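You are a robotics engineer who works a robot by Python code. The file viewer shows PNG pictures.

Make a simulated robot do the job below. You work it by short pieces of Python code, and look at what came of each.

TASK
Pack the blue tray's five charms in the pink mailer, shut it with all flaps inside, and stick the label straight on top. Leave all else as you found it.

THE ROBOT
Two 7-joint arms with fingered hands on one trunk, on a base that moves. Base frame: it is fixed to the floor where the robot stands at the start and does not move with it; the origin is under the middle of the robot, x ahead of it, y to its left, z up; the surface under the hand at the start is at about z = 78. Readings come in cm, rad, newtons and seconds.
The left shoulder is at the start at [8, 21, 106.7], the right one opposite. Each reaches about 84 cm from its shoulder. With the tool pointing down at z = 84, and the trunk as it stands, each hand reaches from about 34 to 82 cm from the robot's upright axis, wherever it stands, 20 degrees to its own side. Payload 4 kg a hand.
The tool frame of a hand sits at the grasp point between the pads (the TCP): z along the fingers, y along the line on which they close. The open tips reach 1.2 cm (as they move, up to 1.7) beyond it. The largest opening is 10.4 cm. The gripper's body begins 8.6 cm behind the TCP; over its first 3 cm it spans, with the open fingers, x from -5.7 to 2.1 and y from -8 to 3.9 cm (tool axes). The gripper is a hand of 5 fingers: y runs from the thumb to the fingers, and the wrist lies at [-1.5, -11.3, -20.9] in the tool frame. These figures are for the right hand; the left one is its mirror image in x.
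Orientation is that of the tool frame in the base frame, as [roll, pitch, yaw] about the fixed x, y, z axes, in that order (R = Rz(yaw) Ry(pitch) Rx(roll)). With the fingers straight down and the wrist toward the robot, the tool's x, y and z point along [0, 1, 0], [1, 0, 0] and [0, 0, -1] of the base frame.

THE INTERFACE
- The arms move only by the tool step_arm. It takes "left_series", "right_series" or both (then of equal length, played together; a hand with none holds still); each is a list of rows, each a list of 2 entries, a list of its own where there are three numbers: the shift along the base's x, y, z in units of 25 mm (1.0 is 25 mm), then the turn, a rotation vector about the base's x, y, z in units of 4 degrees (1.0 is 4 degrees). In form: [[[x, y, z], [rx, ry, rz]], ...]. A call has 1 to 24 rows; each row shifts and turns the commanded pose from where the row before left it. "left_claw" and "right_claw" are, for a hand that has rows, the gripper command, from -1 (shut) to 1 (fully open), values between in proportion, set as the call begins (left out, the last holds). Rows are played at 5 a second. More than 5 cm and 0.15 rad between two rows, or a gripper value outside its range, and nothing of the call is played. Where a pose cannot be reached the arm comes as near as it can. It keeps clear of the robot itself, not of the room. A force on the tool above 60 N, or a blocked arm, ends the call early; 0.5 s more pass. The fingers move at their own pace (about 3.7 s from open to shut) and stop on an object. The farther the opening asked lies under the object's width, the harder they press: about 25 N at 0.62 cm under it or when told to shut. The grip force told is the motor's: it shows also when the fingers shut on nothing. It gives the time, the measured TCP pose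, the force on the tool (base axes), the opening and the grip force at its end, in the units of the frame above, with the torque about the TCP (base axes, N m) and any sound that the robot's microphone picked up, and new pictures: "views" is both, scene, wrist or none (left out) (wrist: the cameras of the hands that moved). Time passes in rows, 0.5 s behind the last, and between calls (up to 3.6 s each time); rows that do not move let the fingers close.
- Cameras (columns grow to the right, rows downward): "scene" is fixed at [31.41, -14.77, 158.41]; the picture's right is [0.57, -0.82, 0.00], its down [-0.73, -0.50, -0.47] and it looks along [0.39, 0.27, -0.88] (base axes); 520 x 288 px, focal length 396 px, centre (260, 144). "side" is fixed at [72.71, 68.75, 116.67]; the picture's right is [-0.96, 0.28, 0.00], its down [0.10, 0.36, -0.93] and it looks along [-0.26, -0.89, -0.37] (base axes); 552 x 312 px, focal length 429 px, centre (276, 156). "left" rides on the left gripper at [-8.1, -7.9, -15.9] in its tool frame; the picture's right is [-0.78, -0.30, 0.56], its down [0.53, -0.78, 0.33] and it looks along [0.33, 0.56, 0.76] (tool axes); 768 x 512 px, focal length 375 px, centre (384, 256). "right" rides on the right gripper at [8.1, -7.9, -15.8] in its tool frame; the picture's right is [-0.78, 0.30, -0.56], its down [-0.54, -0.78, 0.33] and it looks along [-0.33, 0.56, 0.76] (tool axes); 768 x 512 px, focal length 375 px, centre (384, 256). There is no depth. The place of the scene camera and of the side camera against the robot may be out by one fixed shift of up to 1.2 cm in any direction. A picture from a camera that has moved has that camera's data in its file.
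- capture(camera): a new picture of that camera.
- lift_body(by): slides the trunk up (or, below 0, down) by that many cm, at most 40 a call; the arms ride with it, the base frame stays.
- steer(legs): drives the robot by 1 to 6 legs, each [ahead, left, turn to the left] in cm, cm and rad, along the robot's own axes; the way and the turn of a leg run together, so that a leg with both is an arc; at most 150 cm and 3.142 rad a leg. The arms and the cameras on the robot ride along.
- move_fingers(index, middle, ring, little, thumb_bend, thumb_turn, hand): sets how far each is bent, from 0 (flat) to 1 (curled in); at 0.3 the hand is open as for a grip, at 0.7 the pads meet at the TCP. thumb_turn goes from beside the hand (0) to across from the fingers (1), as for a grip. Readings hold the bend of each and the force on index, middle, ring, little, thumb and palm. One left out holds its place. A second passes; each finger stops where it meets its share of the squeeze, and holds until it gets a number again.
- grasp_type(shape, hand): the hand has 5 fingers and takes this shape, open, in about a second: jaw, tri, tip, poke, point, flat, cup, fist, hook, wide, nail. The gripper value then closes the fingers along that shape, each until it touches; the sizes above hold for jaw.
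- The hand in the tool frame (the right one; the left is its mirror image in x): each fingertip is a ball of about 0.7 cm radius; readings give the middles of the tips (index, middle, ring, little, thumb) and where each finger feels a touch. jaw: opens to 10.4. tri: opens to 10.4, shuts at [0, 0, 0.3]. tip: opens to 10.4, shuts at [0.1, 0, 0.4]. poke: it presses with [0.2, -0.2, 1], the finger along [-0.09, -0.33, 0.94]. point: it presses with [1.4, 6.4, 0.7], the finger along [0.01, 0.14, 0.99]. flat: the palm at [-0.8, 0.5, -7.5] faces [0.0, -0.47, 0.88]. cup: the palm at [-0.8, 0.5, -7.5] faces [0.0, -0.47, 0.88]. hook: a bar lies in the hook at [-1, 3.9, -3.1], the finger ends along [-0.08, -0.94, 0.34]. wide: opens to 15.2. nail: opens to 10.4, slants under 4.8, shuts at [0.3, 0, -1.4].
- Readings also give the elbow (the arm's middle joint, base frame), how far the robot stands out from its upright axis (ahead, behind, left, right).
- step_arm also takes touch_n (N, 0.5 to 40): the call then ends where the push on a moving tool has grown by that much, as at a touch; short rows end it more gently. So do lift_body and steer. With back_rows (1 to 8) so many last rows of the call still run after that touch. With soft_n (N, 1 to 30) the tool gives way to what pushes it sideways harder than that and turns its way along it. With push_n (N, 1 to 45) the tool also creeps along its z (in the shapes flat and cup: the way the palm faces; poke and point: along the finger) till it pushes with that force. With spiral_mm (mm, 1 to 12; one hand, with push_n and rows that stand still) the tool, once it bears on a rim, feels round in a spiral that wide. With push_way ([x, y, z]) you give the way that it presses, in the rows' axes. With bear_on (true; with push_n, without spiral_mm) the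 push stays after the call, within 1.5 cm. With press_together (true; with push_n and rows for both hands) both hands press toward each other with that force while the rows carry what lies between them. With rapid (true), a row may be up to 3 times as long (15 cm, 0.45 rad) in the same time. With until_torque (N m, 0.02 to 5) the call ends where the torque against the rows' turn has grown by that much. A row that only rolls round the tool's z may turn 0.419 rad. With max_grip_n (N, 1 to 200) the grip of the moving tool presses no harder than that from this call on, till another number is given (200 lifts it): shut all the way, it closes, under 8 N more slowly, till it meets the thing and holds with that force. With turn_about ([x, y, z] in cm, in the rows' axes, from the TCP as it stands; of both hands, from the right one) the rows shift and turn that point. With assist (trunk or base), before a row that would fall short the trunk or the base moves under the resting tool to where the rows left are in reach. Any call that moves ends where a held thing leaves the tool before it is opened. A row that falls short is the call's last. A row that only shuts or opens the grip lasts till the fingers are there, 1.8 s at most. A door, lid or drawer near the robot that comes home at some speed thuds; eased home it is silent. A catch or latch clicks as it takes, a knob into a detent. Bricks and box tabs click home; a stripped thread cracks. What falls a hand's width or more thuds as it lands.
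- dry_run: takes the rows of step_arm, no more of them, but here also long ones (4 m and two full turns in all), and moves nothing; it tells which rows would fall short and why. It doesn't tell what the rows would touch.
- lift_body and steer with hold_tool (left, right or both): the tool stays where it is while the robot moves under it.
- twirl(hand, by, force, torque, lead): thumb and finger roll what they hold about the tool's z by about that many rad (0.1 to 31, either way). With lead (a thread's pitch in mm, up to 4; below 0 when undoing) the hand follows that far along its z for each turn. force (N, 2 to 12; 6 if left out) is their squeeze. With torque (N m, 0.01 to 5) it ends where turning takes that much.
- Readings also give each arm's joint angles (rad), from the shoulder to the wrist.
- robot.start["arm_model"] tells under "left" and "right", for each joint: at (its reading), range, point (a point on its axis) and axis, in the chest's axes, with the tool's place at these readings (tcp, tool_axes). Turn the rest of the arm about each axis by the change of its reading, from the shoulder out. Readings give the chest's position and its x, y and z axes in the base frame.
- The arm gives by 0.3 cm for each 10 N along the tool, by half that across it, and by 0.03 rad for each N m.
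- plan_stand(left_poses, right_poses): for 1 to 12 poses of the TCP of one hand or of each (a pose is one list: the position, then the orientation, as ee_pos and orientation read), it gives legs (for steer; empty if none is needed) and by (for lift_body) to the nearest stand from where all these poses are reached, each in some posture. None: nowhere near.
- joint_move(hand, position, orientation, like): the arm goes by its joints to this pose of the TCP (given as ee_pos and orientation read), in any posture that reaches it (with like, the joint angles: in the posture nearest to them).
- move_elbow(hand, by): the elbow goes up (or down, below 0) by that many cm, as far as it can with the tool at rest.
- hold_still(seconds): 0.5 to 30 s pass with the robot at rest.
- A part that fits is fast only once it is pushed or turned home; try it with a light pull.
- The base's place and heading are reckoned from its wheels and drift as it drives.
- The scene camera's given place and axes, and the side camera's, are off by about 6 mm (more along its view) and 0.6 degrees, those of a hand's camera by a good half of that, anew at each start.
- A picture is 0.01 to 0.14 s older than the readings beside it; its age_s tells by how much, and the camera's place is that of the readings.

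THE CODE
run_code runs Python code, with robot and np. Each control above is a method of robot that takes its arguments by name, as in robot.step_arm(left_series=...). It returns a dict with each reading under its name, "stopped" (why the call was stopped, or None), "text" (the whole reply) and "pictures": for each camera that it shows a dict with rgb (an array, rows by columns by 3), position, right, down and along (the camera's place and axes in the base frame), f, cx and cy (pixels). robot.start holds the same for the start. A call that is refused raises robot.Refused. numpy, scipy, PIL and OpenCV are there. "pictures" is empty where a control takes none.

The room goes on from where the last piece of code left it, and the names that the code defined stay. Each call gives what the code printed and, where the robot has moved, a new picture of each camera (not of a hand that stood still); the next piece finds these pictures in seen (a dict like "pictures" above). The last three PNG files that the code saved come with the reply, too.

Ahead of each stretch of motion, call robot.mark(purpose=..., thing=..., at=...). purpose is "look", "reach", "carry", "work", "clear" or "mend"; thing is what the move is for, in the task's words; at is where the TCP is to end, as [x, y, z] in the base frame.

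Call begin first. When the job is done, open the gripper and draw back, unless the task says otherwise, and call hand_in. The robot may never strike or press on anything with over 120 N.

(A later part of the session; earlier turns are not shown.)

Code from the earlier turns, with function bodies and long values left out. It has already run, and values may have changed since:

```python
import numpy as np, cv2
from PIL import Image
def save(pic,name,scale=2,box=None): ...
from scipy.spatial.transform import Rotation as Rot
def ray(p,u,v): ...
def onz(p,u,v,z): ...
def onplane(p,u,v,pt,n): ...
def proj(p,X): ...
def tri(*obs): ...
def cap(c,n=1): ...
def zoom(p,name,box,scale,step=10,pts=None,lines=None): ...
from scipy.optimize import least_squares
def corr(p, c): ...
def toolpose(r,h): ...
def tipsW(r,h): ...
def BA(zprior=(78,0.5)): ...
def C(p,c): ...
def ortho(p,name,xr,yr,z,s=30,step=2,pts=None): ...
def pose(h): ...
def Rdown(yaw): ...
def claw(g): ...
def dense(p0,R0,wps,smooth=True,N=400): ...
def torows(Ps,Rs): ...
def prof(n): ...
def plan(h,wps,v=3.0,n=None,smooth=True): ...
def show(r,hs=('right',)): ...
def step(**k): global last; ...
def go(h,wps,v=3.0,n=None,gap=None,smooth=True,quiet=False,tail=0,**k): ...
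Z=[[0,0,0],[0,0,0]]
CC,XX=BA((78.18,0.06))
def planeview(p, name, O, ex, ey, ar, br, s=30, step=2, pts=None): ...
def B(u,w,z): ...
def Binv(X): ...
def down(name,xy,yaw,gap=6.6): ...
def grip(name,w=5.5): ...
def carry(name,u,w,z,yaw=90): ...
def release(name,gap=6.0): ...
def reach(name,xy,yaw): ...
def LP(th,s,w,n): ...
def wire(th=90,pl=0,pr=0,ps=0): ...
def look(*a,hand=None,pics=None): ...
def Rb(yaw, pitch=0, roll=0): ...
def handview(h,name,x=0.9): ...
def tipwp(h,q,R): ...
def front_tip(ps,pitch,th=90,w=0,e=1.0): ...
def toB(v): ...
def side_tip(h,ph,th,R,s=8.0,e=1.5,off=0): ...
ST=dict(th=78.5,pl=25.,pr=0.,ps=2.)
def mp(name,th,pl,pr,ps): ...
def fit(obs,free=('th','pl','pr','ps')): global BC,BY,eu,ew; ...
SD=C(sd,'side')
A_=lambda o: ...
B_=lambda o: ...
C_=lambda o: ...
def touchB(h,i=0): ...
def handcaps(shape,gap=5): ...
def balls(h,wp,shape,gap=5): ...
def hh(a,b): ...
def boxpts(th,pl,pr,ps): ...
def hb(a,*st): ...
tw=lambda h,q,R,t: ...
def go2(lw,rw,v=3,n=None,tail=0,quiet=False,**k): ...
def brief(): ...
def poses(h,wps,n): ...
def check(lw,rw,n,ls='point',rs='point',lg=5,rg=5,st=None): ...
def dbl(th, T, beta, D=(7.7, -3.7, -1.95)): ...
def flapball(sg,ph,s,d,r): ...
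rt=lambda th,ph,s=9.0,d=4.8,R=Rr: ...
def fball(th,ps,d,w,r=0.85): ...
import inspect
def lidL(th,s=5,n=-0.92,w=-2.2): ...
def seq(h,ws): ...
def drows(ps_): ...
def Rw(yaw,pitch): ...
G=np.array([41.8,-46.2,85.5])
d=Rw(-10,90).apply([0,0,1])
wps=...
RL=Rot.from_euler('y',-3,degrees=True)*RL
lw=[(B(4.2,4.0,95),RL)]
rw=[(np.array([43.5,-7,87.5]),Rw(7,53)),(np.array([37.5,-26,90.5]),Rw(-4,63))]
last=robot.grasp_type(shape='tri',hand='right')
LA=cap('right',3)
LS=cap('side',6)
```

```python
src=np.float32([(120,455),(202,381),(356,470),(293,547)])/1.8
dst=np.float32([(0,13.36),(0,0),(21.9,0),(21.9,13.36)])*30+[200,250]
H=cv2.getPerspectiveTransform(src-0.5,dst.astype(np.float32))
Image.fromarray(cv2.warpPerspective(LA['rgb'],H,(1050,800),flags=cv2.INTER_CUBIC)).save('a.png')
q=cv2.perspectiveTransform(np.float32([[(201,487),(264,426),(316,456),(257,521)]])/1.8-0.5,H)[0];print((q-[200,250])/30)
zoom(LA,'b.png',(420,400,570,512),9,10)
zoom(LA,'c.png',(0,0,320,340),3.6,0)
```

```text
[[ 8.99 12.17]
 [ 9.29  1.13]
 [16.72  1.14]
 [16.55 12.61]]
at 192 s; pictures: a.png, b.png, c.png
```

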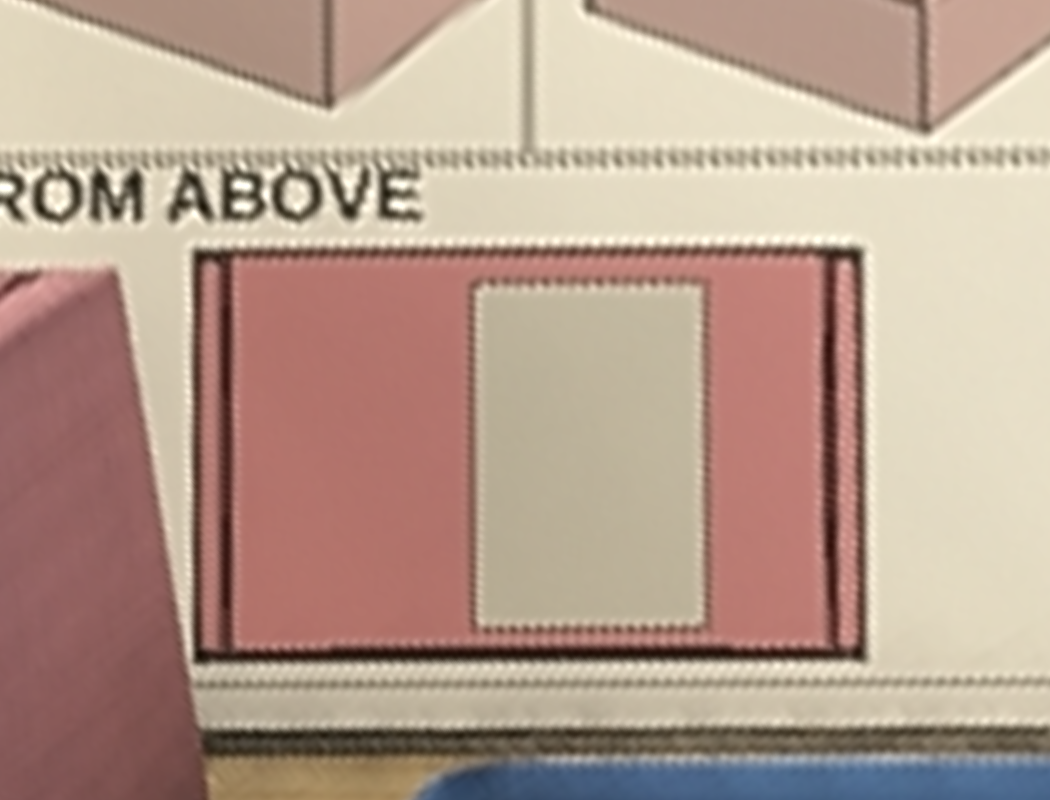

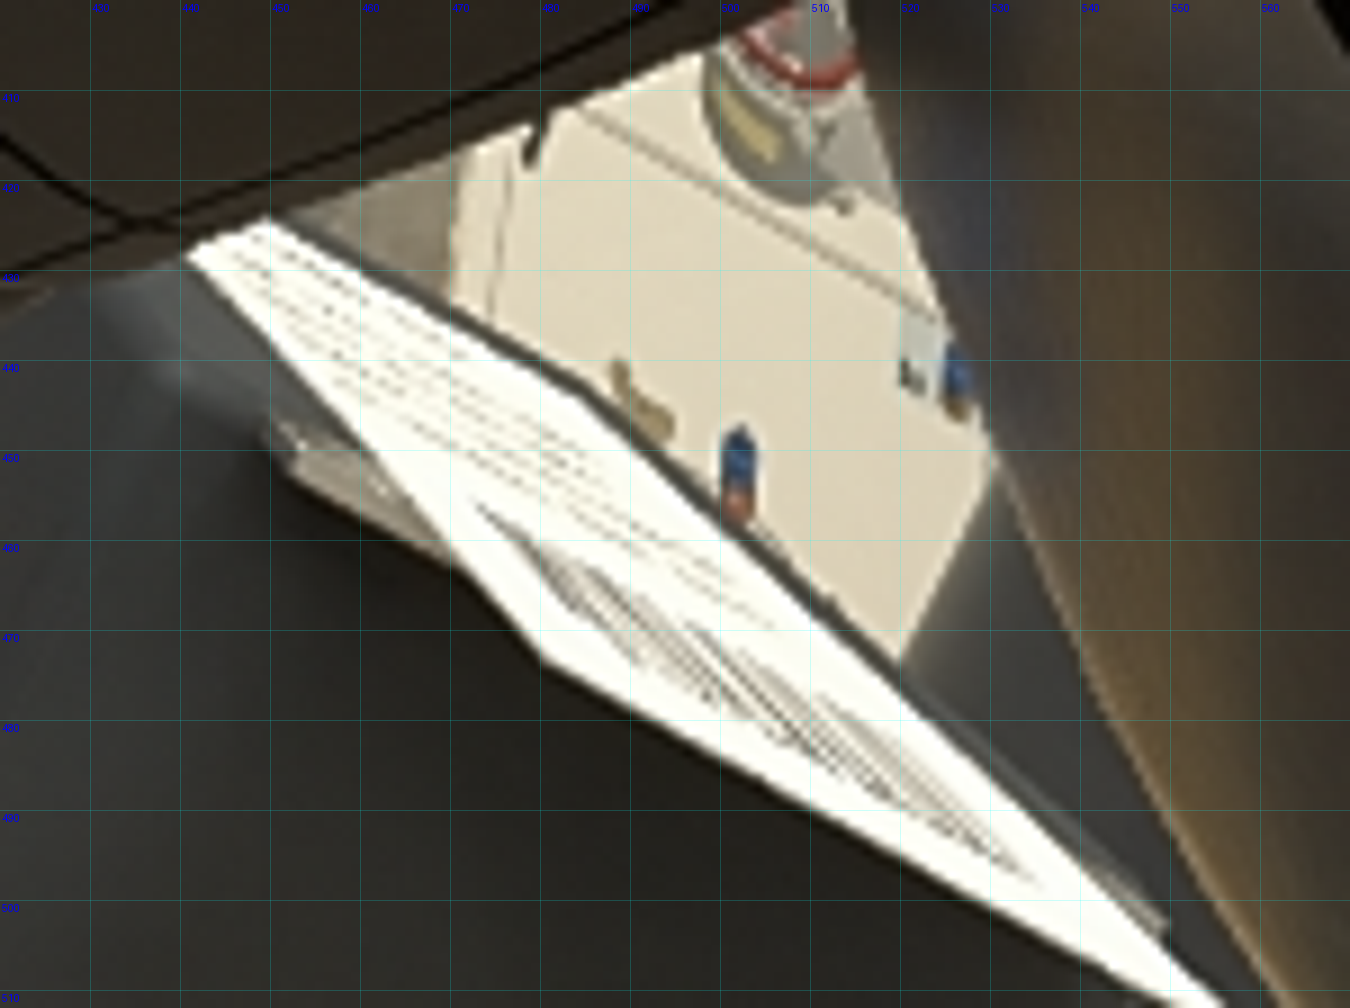

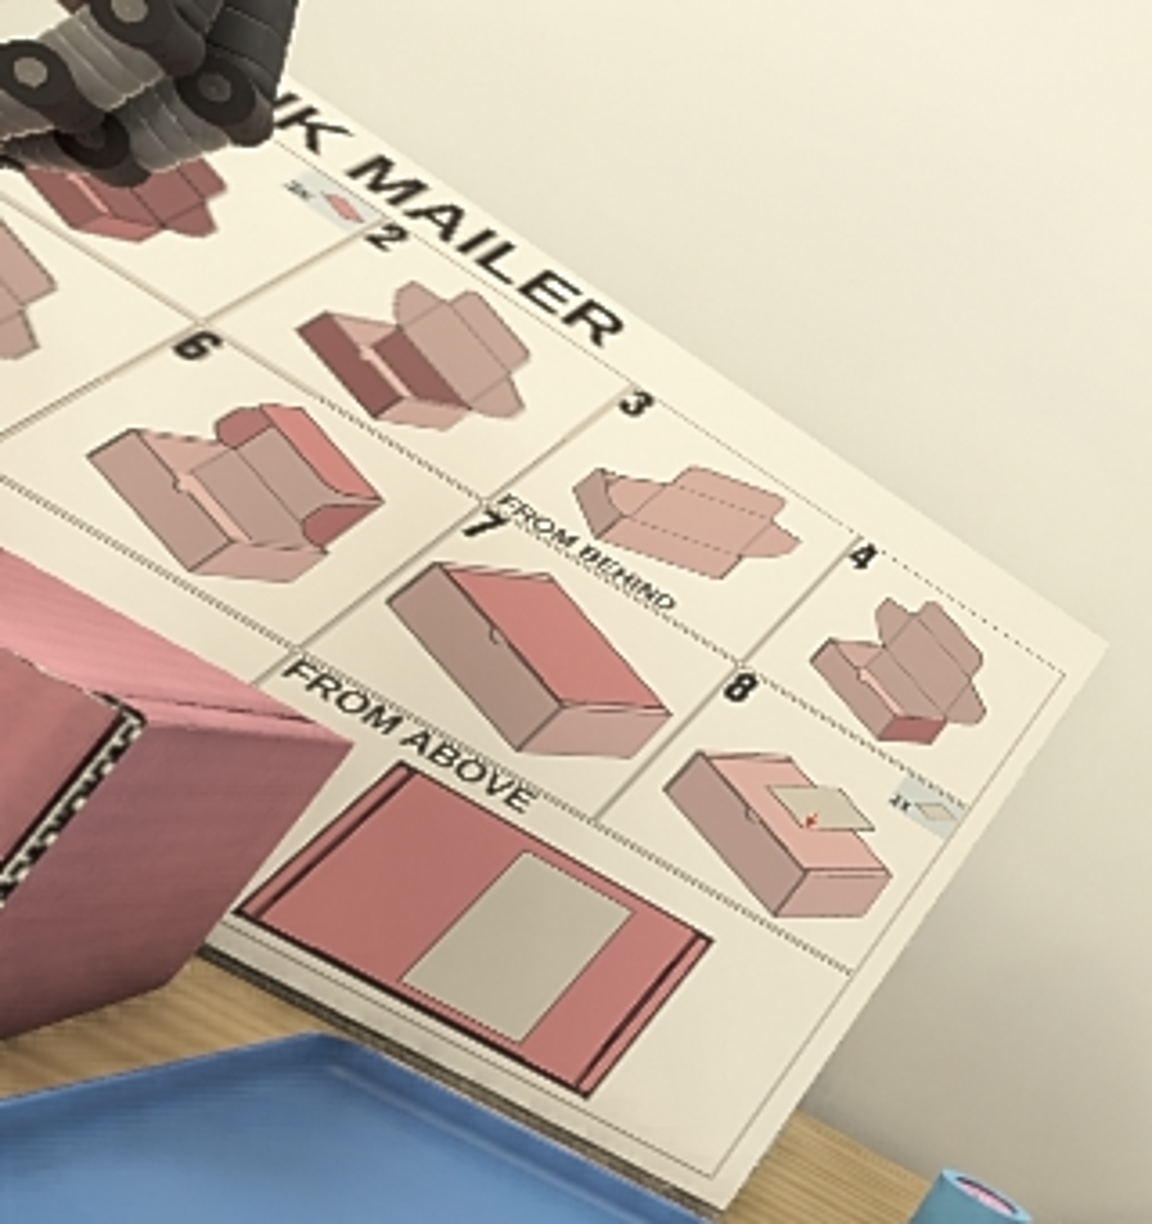

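```python
cA=C(LA,'right');cS=C(LS,'side')
print(CC)
LW,LLn=7.62,11.43
def lab(x):
    R=Rot.from_euler('z',x[3],degrees=True);o=np.array(x[:3])
    return {k:o+R.apply(v) for k,v in dict(NL=(0,LW/2,0),NR=(0,-LW/2,0),FL=(LLn,LW/2,0),FR=(LLn,-LW/2,0)).items()}
def labres(Q,obs):
    r=[]
    for p,wt,o in obs:
        for k,uv in o:
            if isinstance(k,str): r+=list((proj(p,Q[k])-uv)*wt)
            else:
                a,b=proj(p,Q[k[0]]),proj(p,Q[k[1]]);t=(b-a)/np.linalg.norm(b-a);r.append(((np.array(uv)-a)@[-t[1],t[0]])*wt)
    return np.array(r)
obsL=[(cA,1,[('NL',(480.3,473.5)),('FR',(484.5,444.3)),(('NL','NR'),(550,511.5)),(('NL','FL'),(440.5,428.7)),(('NR','FR'),(556,511))]),
(cS,1,[('NL',(274.8,105)),('NR',(272.7,97.8)),('FL',(232.5,106)),('FR',(233,98.3))])]
s=least_squares(lambda x:labres(lab(x),obsL),[41,-45,85.5,-12]);LX=s.x;print(LX,s.fun.round(1))
print('peel bar',onz(cA,449,448,LX[2]-0.1),onz(cA,452.5,452,LX[2]-0.1),onz(cS,266,106.5,LX[2]-0.1))
RLb=Rot.from_euler('z',LX[3],degrees=True)
print([RLb.inv().apply(q-LX[:3]).round(2) for q in(onz(cA,449,448,LX[2]-0.1),onz(cA,452.5,452,LX[2]-0.1),onz(cA,470,463,LX[2]-0.2),onz(cS,266,106.5,LX[2]-0.1),onz(cA,437,442,LX[2]-0.1))])
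```

```text
{'scene': array([ 0.11,  0.52, -0.2 , -0.01, -0.  ,  0.  ]), 'side': array([ 0.28,  0.04,  0.68, -0.  , -0.  ,  0.  ]), 'left': array([-0.  , -0.1 , -0.03, -0.  , -0.  , -0.  ]), 'right': array([ 0.47,  0.03,  1.12, -0.  ,  0.01, -0.01])}
[ 40.46 -45.23  85.49 -12.77] [ 0.7 -0.7 -0.8  0.6  0.2 -0.5  1.7 -0.4 -0.9  0.3 -0.6  0.  -1.1  0.5 -0.4]
peel bar [ 44.03 -40.52  85.39] [ 43.43 -40.41  85.39] [ 44.05 -40.16  85.39]
[array([ 2.44,  5.38, -0.1 ]), array([ 1.83,  5.36, -0.1 ]), array([ 1.94,  3.54, -0.2 ]), array([ 2.38,  5.74, -0.1 ]), array([ 2.22,  6.65, -0.1 ])]
at 192 s; pictures: none, as the robot has not moved
```

```python
RG=Rw(LX[3],90);dG=RG.apply([0,0,1])
pre=LX[:3]-4.0*dG
wps=[(np.array([35.6,-36.5,87.2]),Rw(-10,81)),(pre,RG)]
print(robot.dry_run(right_series=plan('right',wps,4,11))['text'])
robot.mark(purpose='reach',thing='label',at=list(map(float,pre)))
go('right',wps,n=11,gap=2.6)
LB=cap('right',3);LS2=cap('side',6);cB=C(LB,'right')
Q=lab(LX);ln=[[Q[k] for k in('NL','NR','FR','FL','NL')]]
zoom(cB,'a.png',(200,200,520,440),4,20,lines=ln)
zoom(C(LS2,'side'),'b.png',(220,70,340,150),10,10,lines=ln,pts=tipsW(last,'right'))
```

```text
every row is in reach
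right fingertips at the last pose, as now bent (base frame): [[37.2, -43.7, 91.0], [36.8, -45.5, 91.1], [30.5, -45.7, 84.7], [29.7, -46.6, 84.6], [36.8, -44.6, 79.7]]
t 194.3 stopped: None
right pos [36.62, -44.76, 85.51] ori [1.57, 0.003, 1.348] F [0.5, 0.7, -0.4] gap 2.57 grip 0.1 ff [0.1, 0.0, 0.0, 0.0, 0.0, 0.0]
   tips [[0.93, 2.04, 0.4], [-0.87, 2.02, 0.4], [-2.5, -0.69, -5.48], [-3.53, -0.78, -6.16], [-0.04, -2.06, 0.28]] elbow [-4.25, -19.26, 79.26] q [0.019, -0.37, 0.812, 1.592, -0.302, 1.065, 0.723]
  > right joints allow a turn about the tool's z of: [0.873, -3.491]
at 194 s; pictures: scene, right, side, a.png, b.png
```

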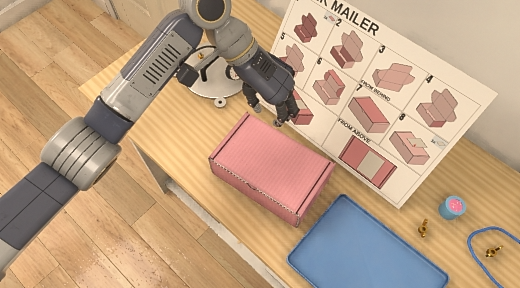

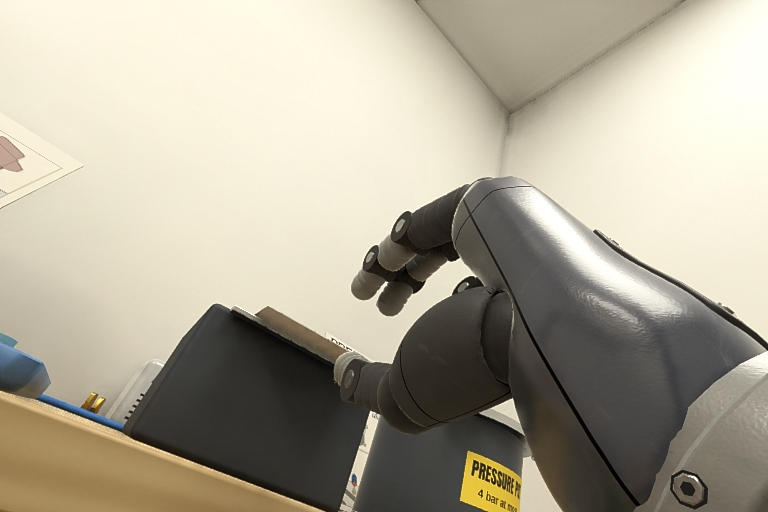

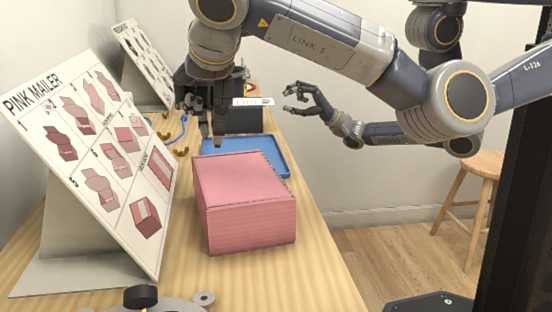

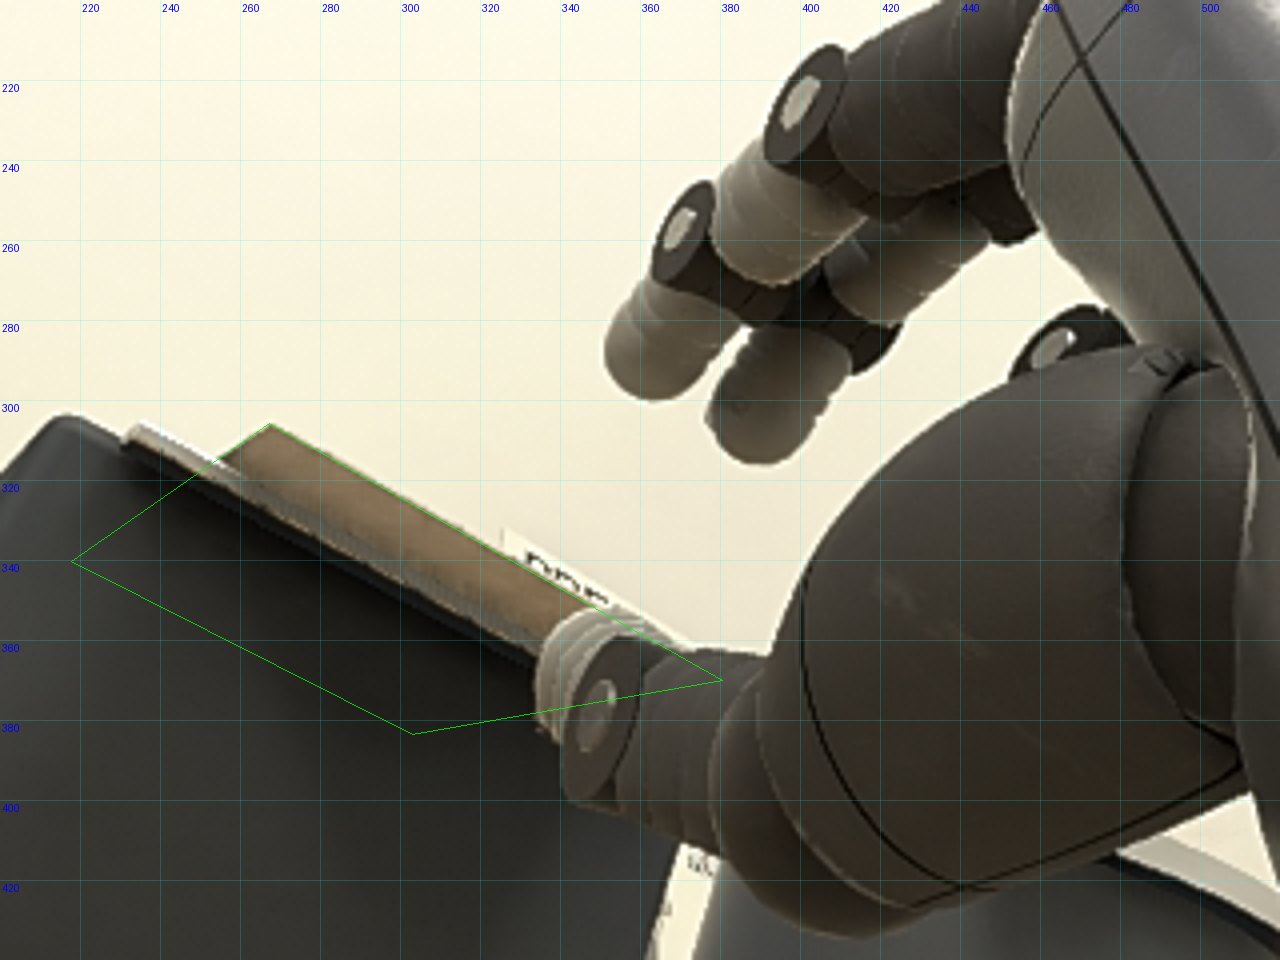

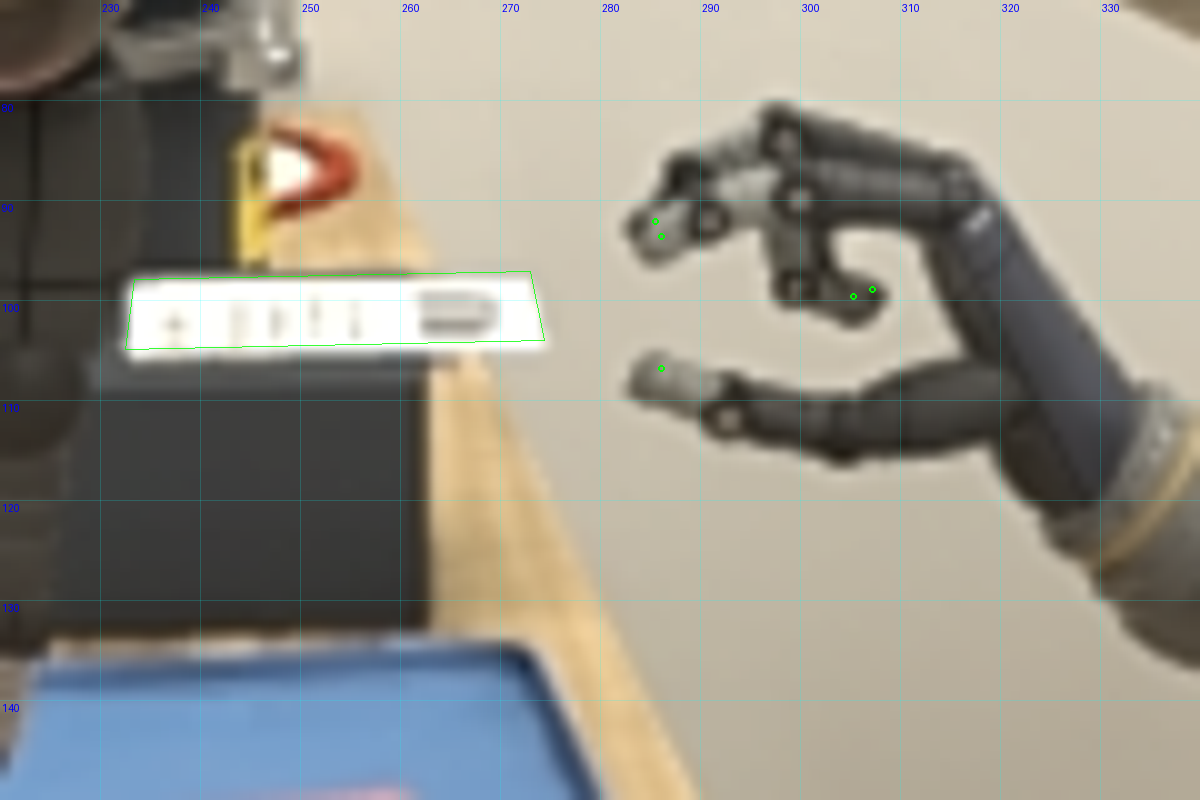

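```python
for uv in[(235,306),(255,315.5),(300,339),(333,357)]:
    print(RLb.inv().apply(onz(cB,*uv,LX[2]-0.05)-LX[:3]).round(2))
X,e=tri((cA,452.5,452.5),(cB,234,307));print(RLb.inv().apply(X-LX[:3]),e)
X,e=tri((cA,480.3,473.5),(cB,267.5,305.8));print(RLb.inv().apply(X-LX[:3]),e)
zoom(cB,'a.png',(205,285,365,385),8,10,lines=ln,pts=tipsW(last,'right'))
```

```text
[ 2.35  4.97 -0.05]
[ 2.13  3.78 -0.05]
[ 1.94  0.88 -0.05]
[ 1.91 -1.48 -0.05]
[ 2.25  5.02 -0.19] [[0.6, -0.1], [-0.9, 0.3]]
[-0.05  3.84 -0.03] [[0.5, -0.1], [-0.7, 0.2]]
at 194 s; pictures: a.png
```

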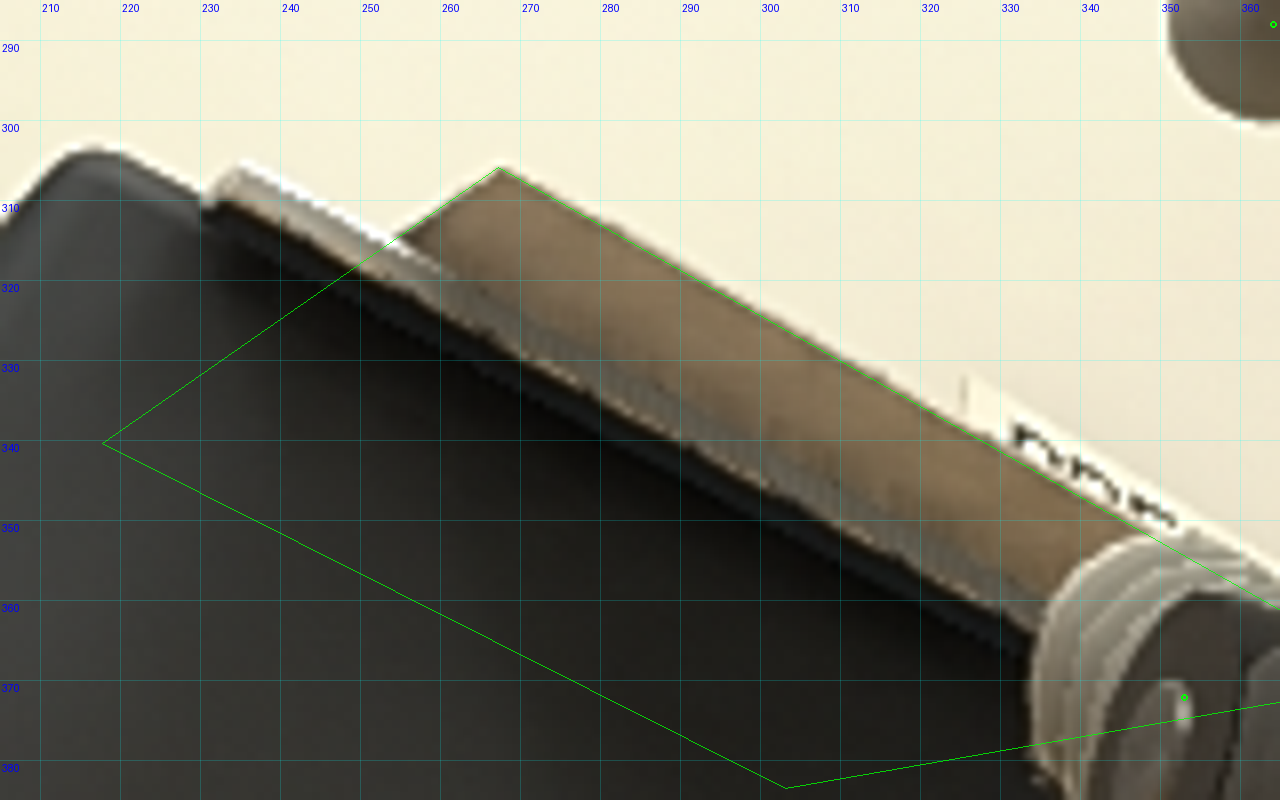

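```python
G=LX[:3]+0.78*dG
robot.mark(purpose='reach',thing='label',at=list(map(float,G)))
go('right',[(G,RG)],n=6,gap=1.6)
err=RG.inv().apply(pose('right')[0]-G);print('err',err)
if not last['stopped'] and abs(err[1])<0.2 and abs(err[2])<0.25:
    step(right_series=[Z]*4,right_claw=-1,max_grip_n=7);show(last)
LC=cap('right',3);cC=C(LC,'right')
zoom(cC,'a.png',(200,200,520,440),4,20,lines=ln)
zoom(C(cap('side',6),'side'),'b.png',(220,70,340,150),10,10,lines=ln)
```

```text
t 195.7 stopped: None
right pos [41.17, -45.14, 85.56] ori [1.57, 0.003, 1.349] F [-0.6, 0.6, 0.5] gap 1.47 grip 0.1 ff [0.0, 0.0, 0.0, 0.0, 0.1, 0.1]
   tips [[0.94, 1.42, 0.43], [-0.93, 1.51, 0.4], [-2.49, -0.78, -5.62], [-3.71, -0.74, -6.2], [0.05, -1.61, 0.28]] elbow [0.11, -20.17, 77.56] q [-0.065, -0.222, 0.888, 1.529, -0.405, 1.014, 0.74]
  > right joints allow a turn about the tool's z of: [1.396, -3.491]
err [ 0.25  0.07 -0.11]
t 197.4 stopped: None
right pos [41.16, -45.15, 85.56] ori [1.57, 0.002, 1.348] F [1.3, -0.1, 0.5] gap 0.0 grip 6.8 ff [3.7, 2.0, 0.0, 0.0, 4.3, 0.0]
   tips [[0.89, 0.49, 0.51], [-0.88, 0.54, 0.26], [-2.51, -0.69, -6.22], [-3.57, -0.69, -6.77], [0.06, -0.69, 0.32]] elbow [0.11, -20.17, 77.56] q [-0.065, -0.223, 0.888, 1.531, -0.405, 1.014, 0.74]
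  > left_mean force: [0.04, 0.07, 0.03]
  > right_mean force: [0.43, -0.03, 0.1]
  > right_touch: [[0.88, 0.02, 0.5], [-0.86, -0.02, 0.27], -, -, [0.01, -0.09, 0.2]]
  > right joints allow a turn about the tool's z of: [1.396, -3.491]
at 197 s; pictures: scene, right, side, a.png, b.png
```

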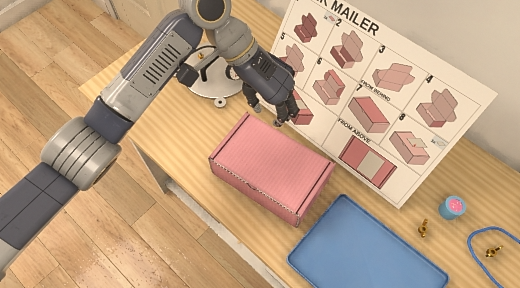

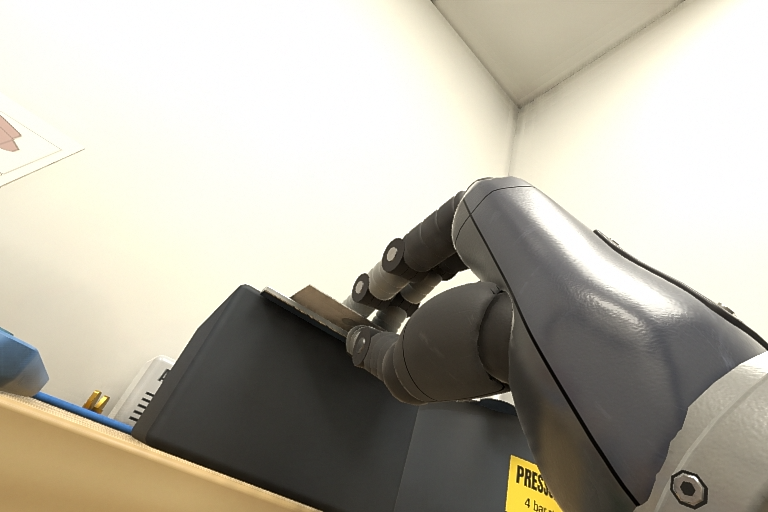

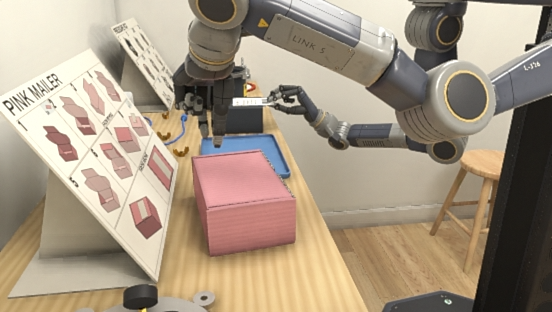

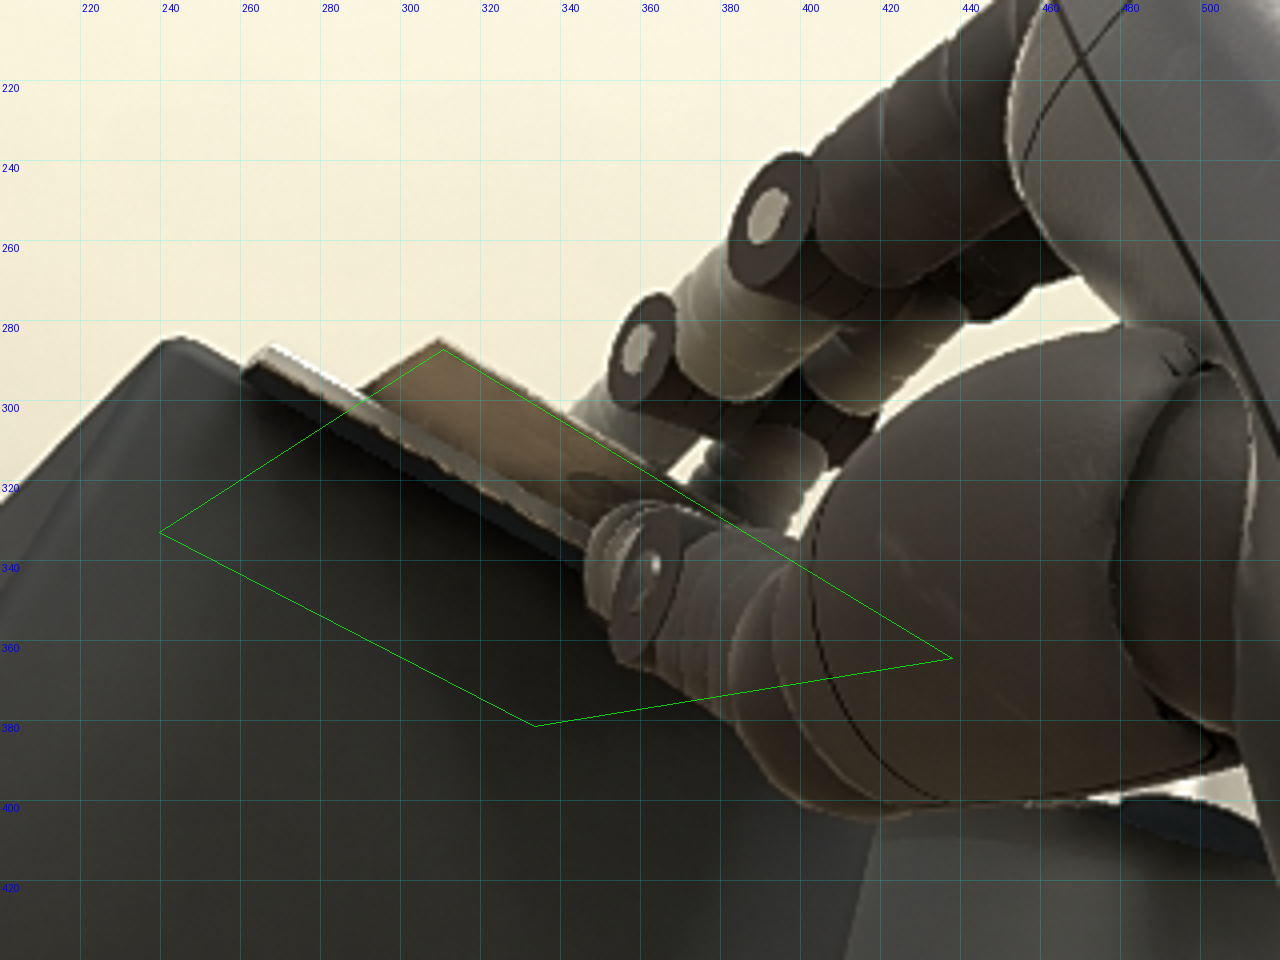

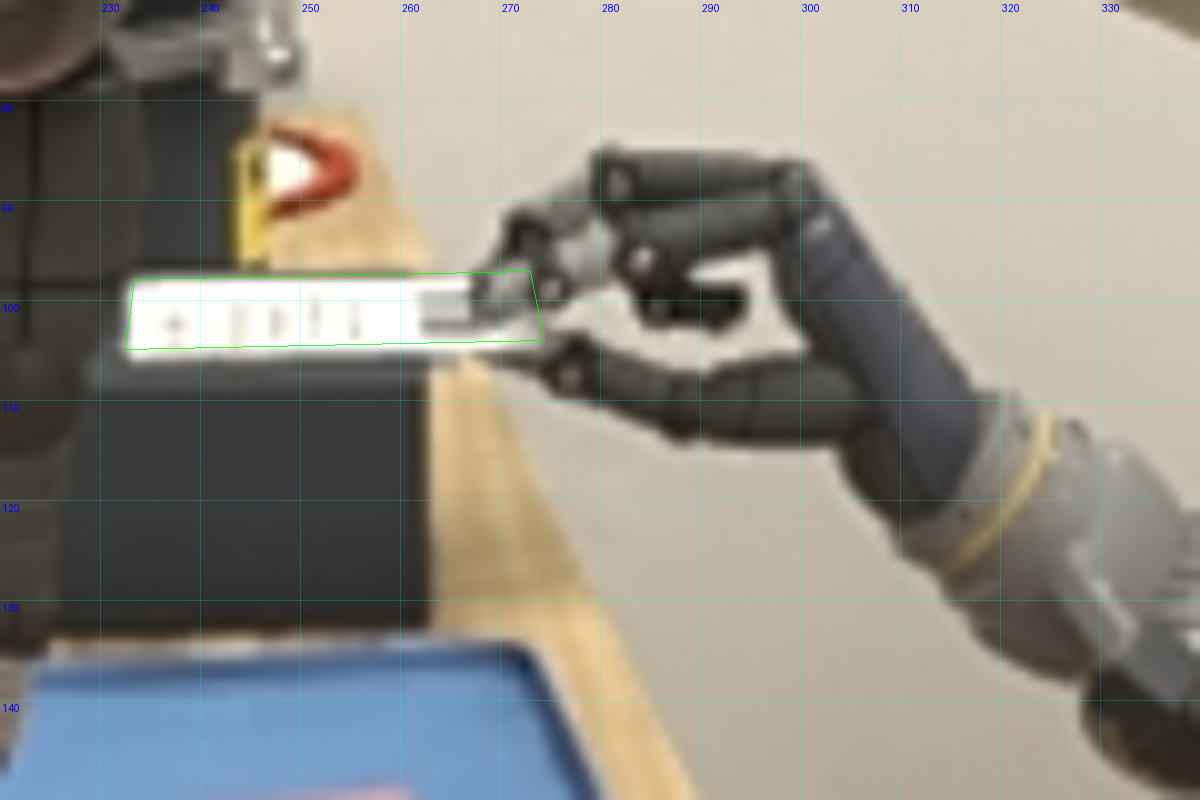

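```python
p,R=pose('right')
wp=[(p+[0,0,2.0]+0.1*dG,Rw(LX[3],83))]
robot.mark(purpose='work',thing='label',at=list(map(float,wp[0][0])))
go('right',wp,n=5,touch_n=4)
LC=cap('right',3);cC=C(LC,'right')
zoom(cC,'a.png',(200,200,520,440),4,20,lines=ln)
zoom(C(cap('side',6),'side'),'b.png',(220,70,340,150),10,10,lines=ln)
```

```text
t 198.9 stopped: None
right pos [41.25, -45.23, 87.45] ori [1.69, -0.008, 1.349] F [-0.2, 0.2, -0.8] gap 0.0 grip 7.1 ff [2.9, 2.4, 0.0, 0.0, 5.5, 0.0]
   tips [[0.87, 0.5, 0.4], [-0.92, 0.64, 0.28], [-2.53, -0.37, -6.7], [-3.68, -0.52, -7.11], [0.02, -0.61, 0.27]] elbow [-2.23, -20.66, 78.08] q [-0.105, -0.3, 0.916, 1.703, -0.482, 0.799, 0.874]
  > right_touch: [[0.87, -0.11, 0.42], [-0.92, -0.02, 0.35], -, -, [-0.01, 0.0, 0.32]]
  > right joints allow a turn about the tool's z of: [1.047, -3.665]
at 199 s; pictures: scene, right, side, a.png, b.png
```

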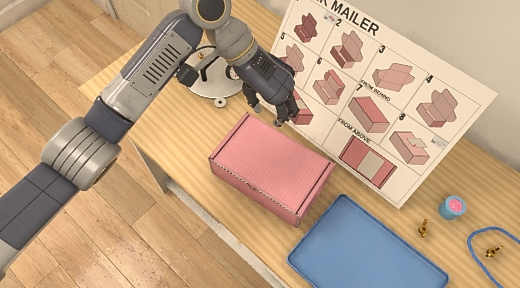

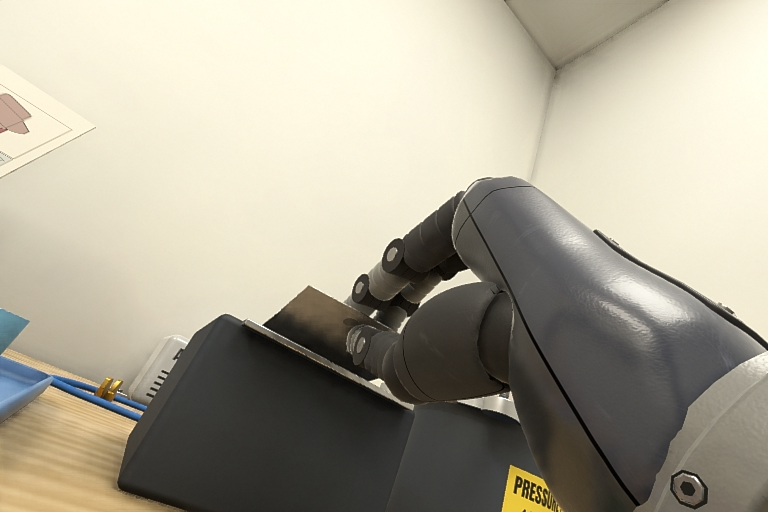

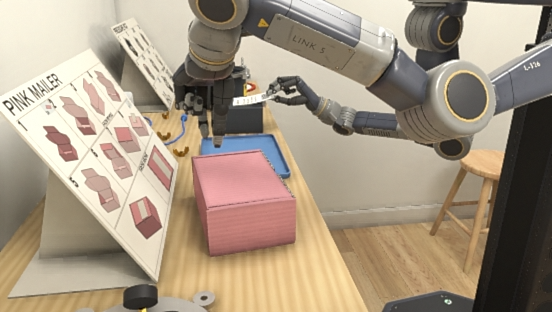

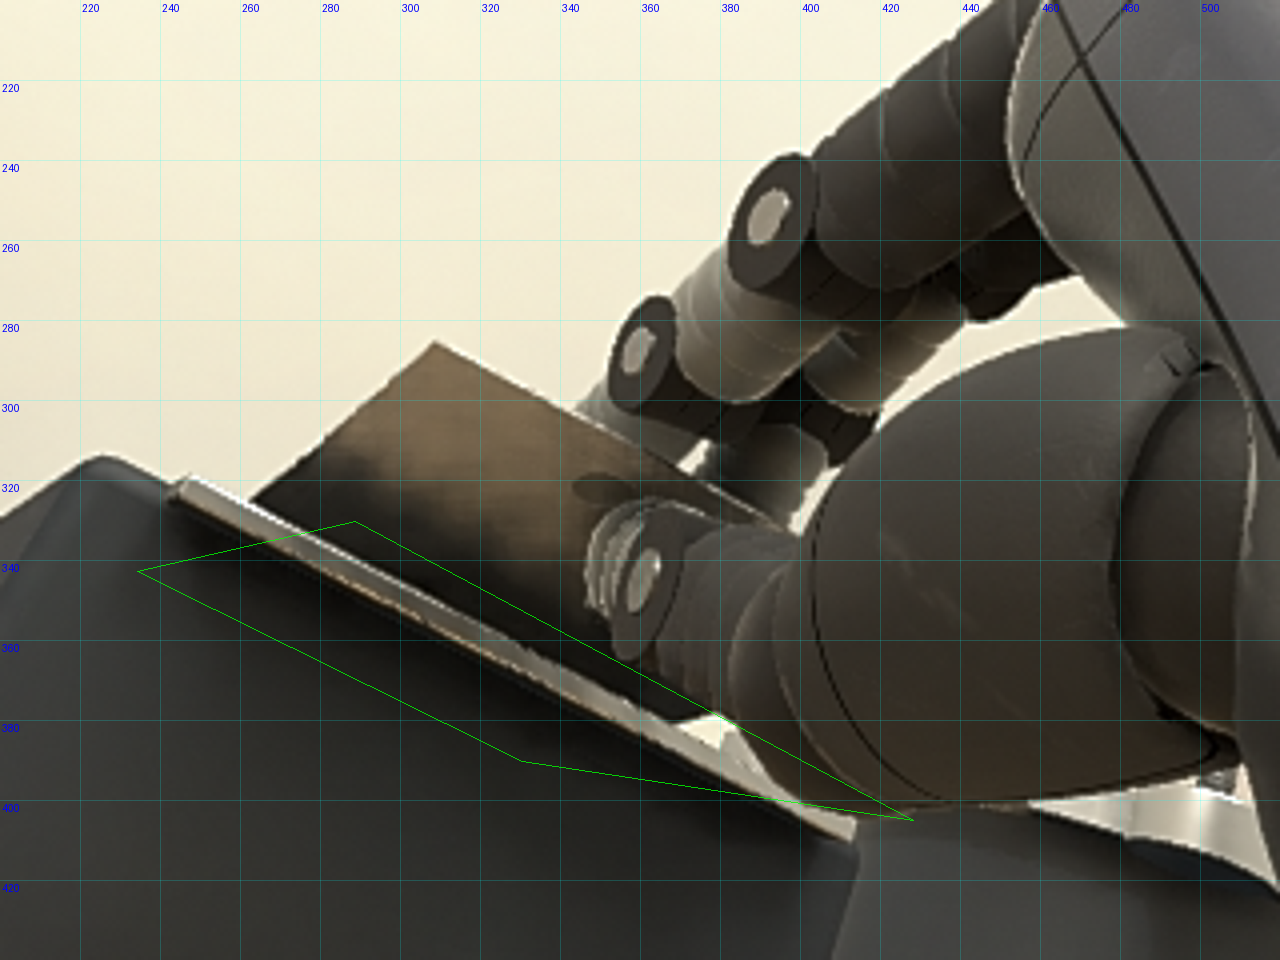

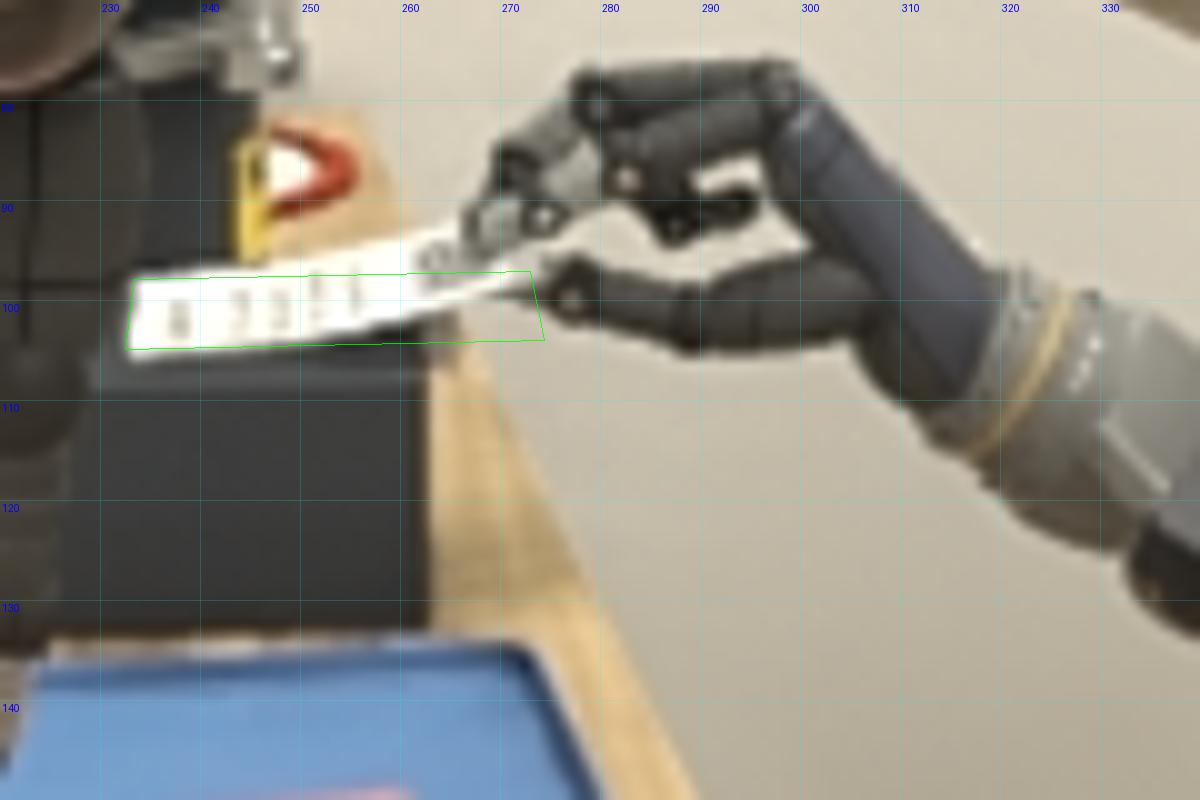

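```python
p,R=pose('right')
wp=[(p+[0,0,2.0]+0.3*dG,Rw(LX[3],80)),(p+[0,0,4.0]+0.8*dG,Rw(LX[3],78))]
robot.mark(purpose='work',thing='label',at=list(map(float,wp[-1][0])))
go('right',wp,n=8,touch_n=4)
LC=cap('right',3);cC=C(LC,'right')
zoom(cC,'a.png',(180,220,500,460),4,20,lines=ln)
zoom(C(cap('side',6),'side'),'b.png',(220,55,340,135),10,10,lines=ln)
```

```text
t 201.3 stopped: None
right pos [42.06, -45.37, 91.5] ori [1.774, 0.004, 1.346] F [0.1, -0.2, 0.6] gap 0.0 grip 7.1 ff [3.4, 2.6, 0.0, 0.0, 5.7, 0.1]
   tips [[0.88, 0.43, 0.47], [-0.91, 0.66, 0.32], [-2.53, -0.37, -6.7], [-3.68, -0.52, -7.11], [-0.16, -0.67, 0.35]] elbow [-2.45, -22.14, 78.43] q [-0.272, -0.328, 1.089, 1.878, -0.675, 0.585, 1.122]
  > right_touch: [[0.96, -0.14, 0.43], [-0.99, 0.11, 0.3], -, -, [-0.02, -0.09, 0.35]]
  > right joints allow a turn about the tool's z of: [1.745, -3.84]
at 201 s; pictures: scene, right, side, a.png, b.png
```

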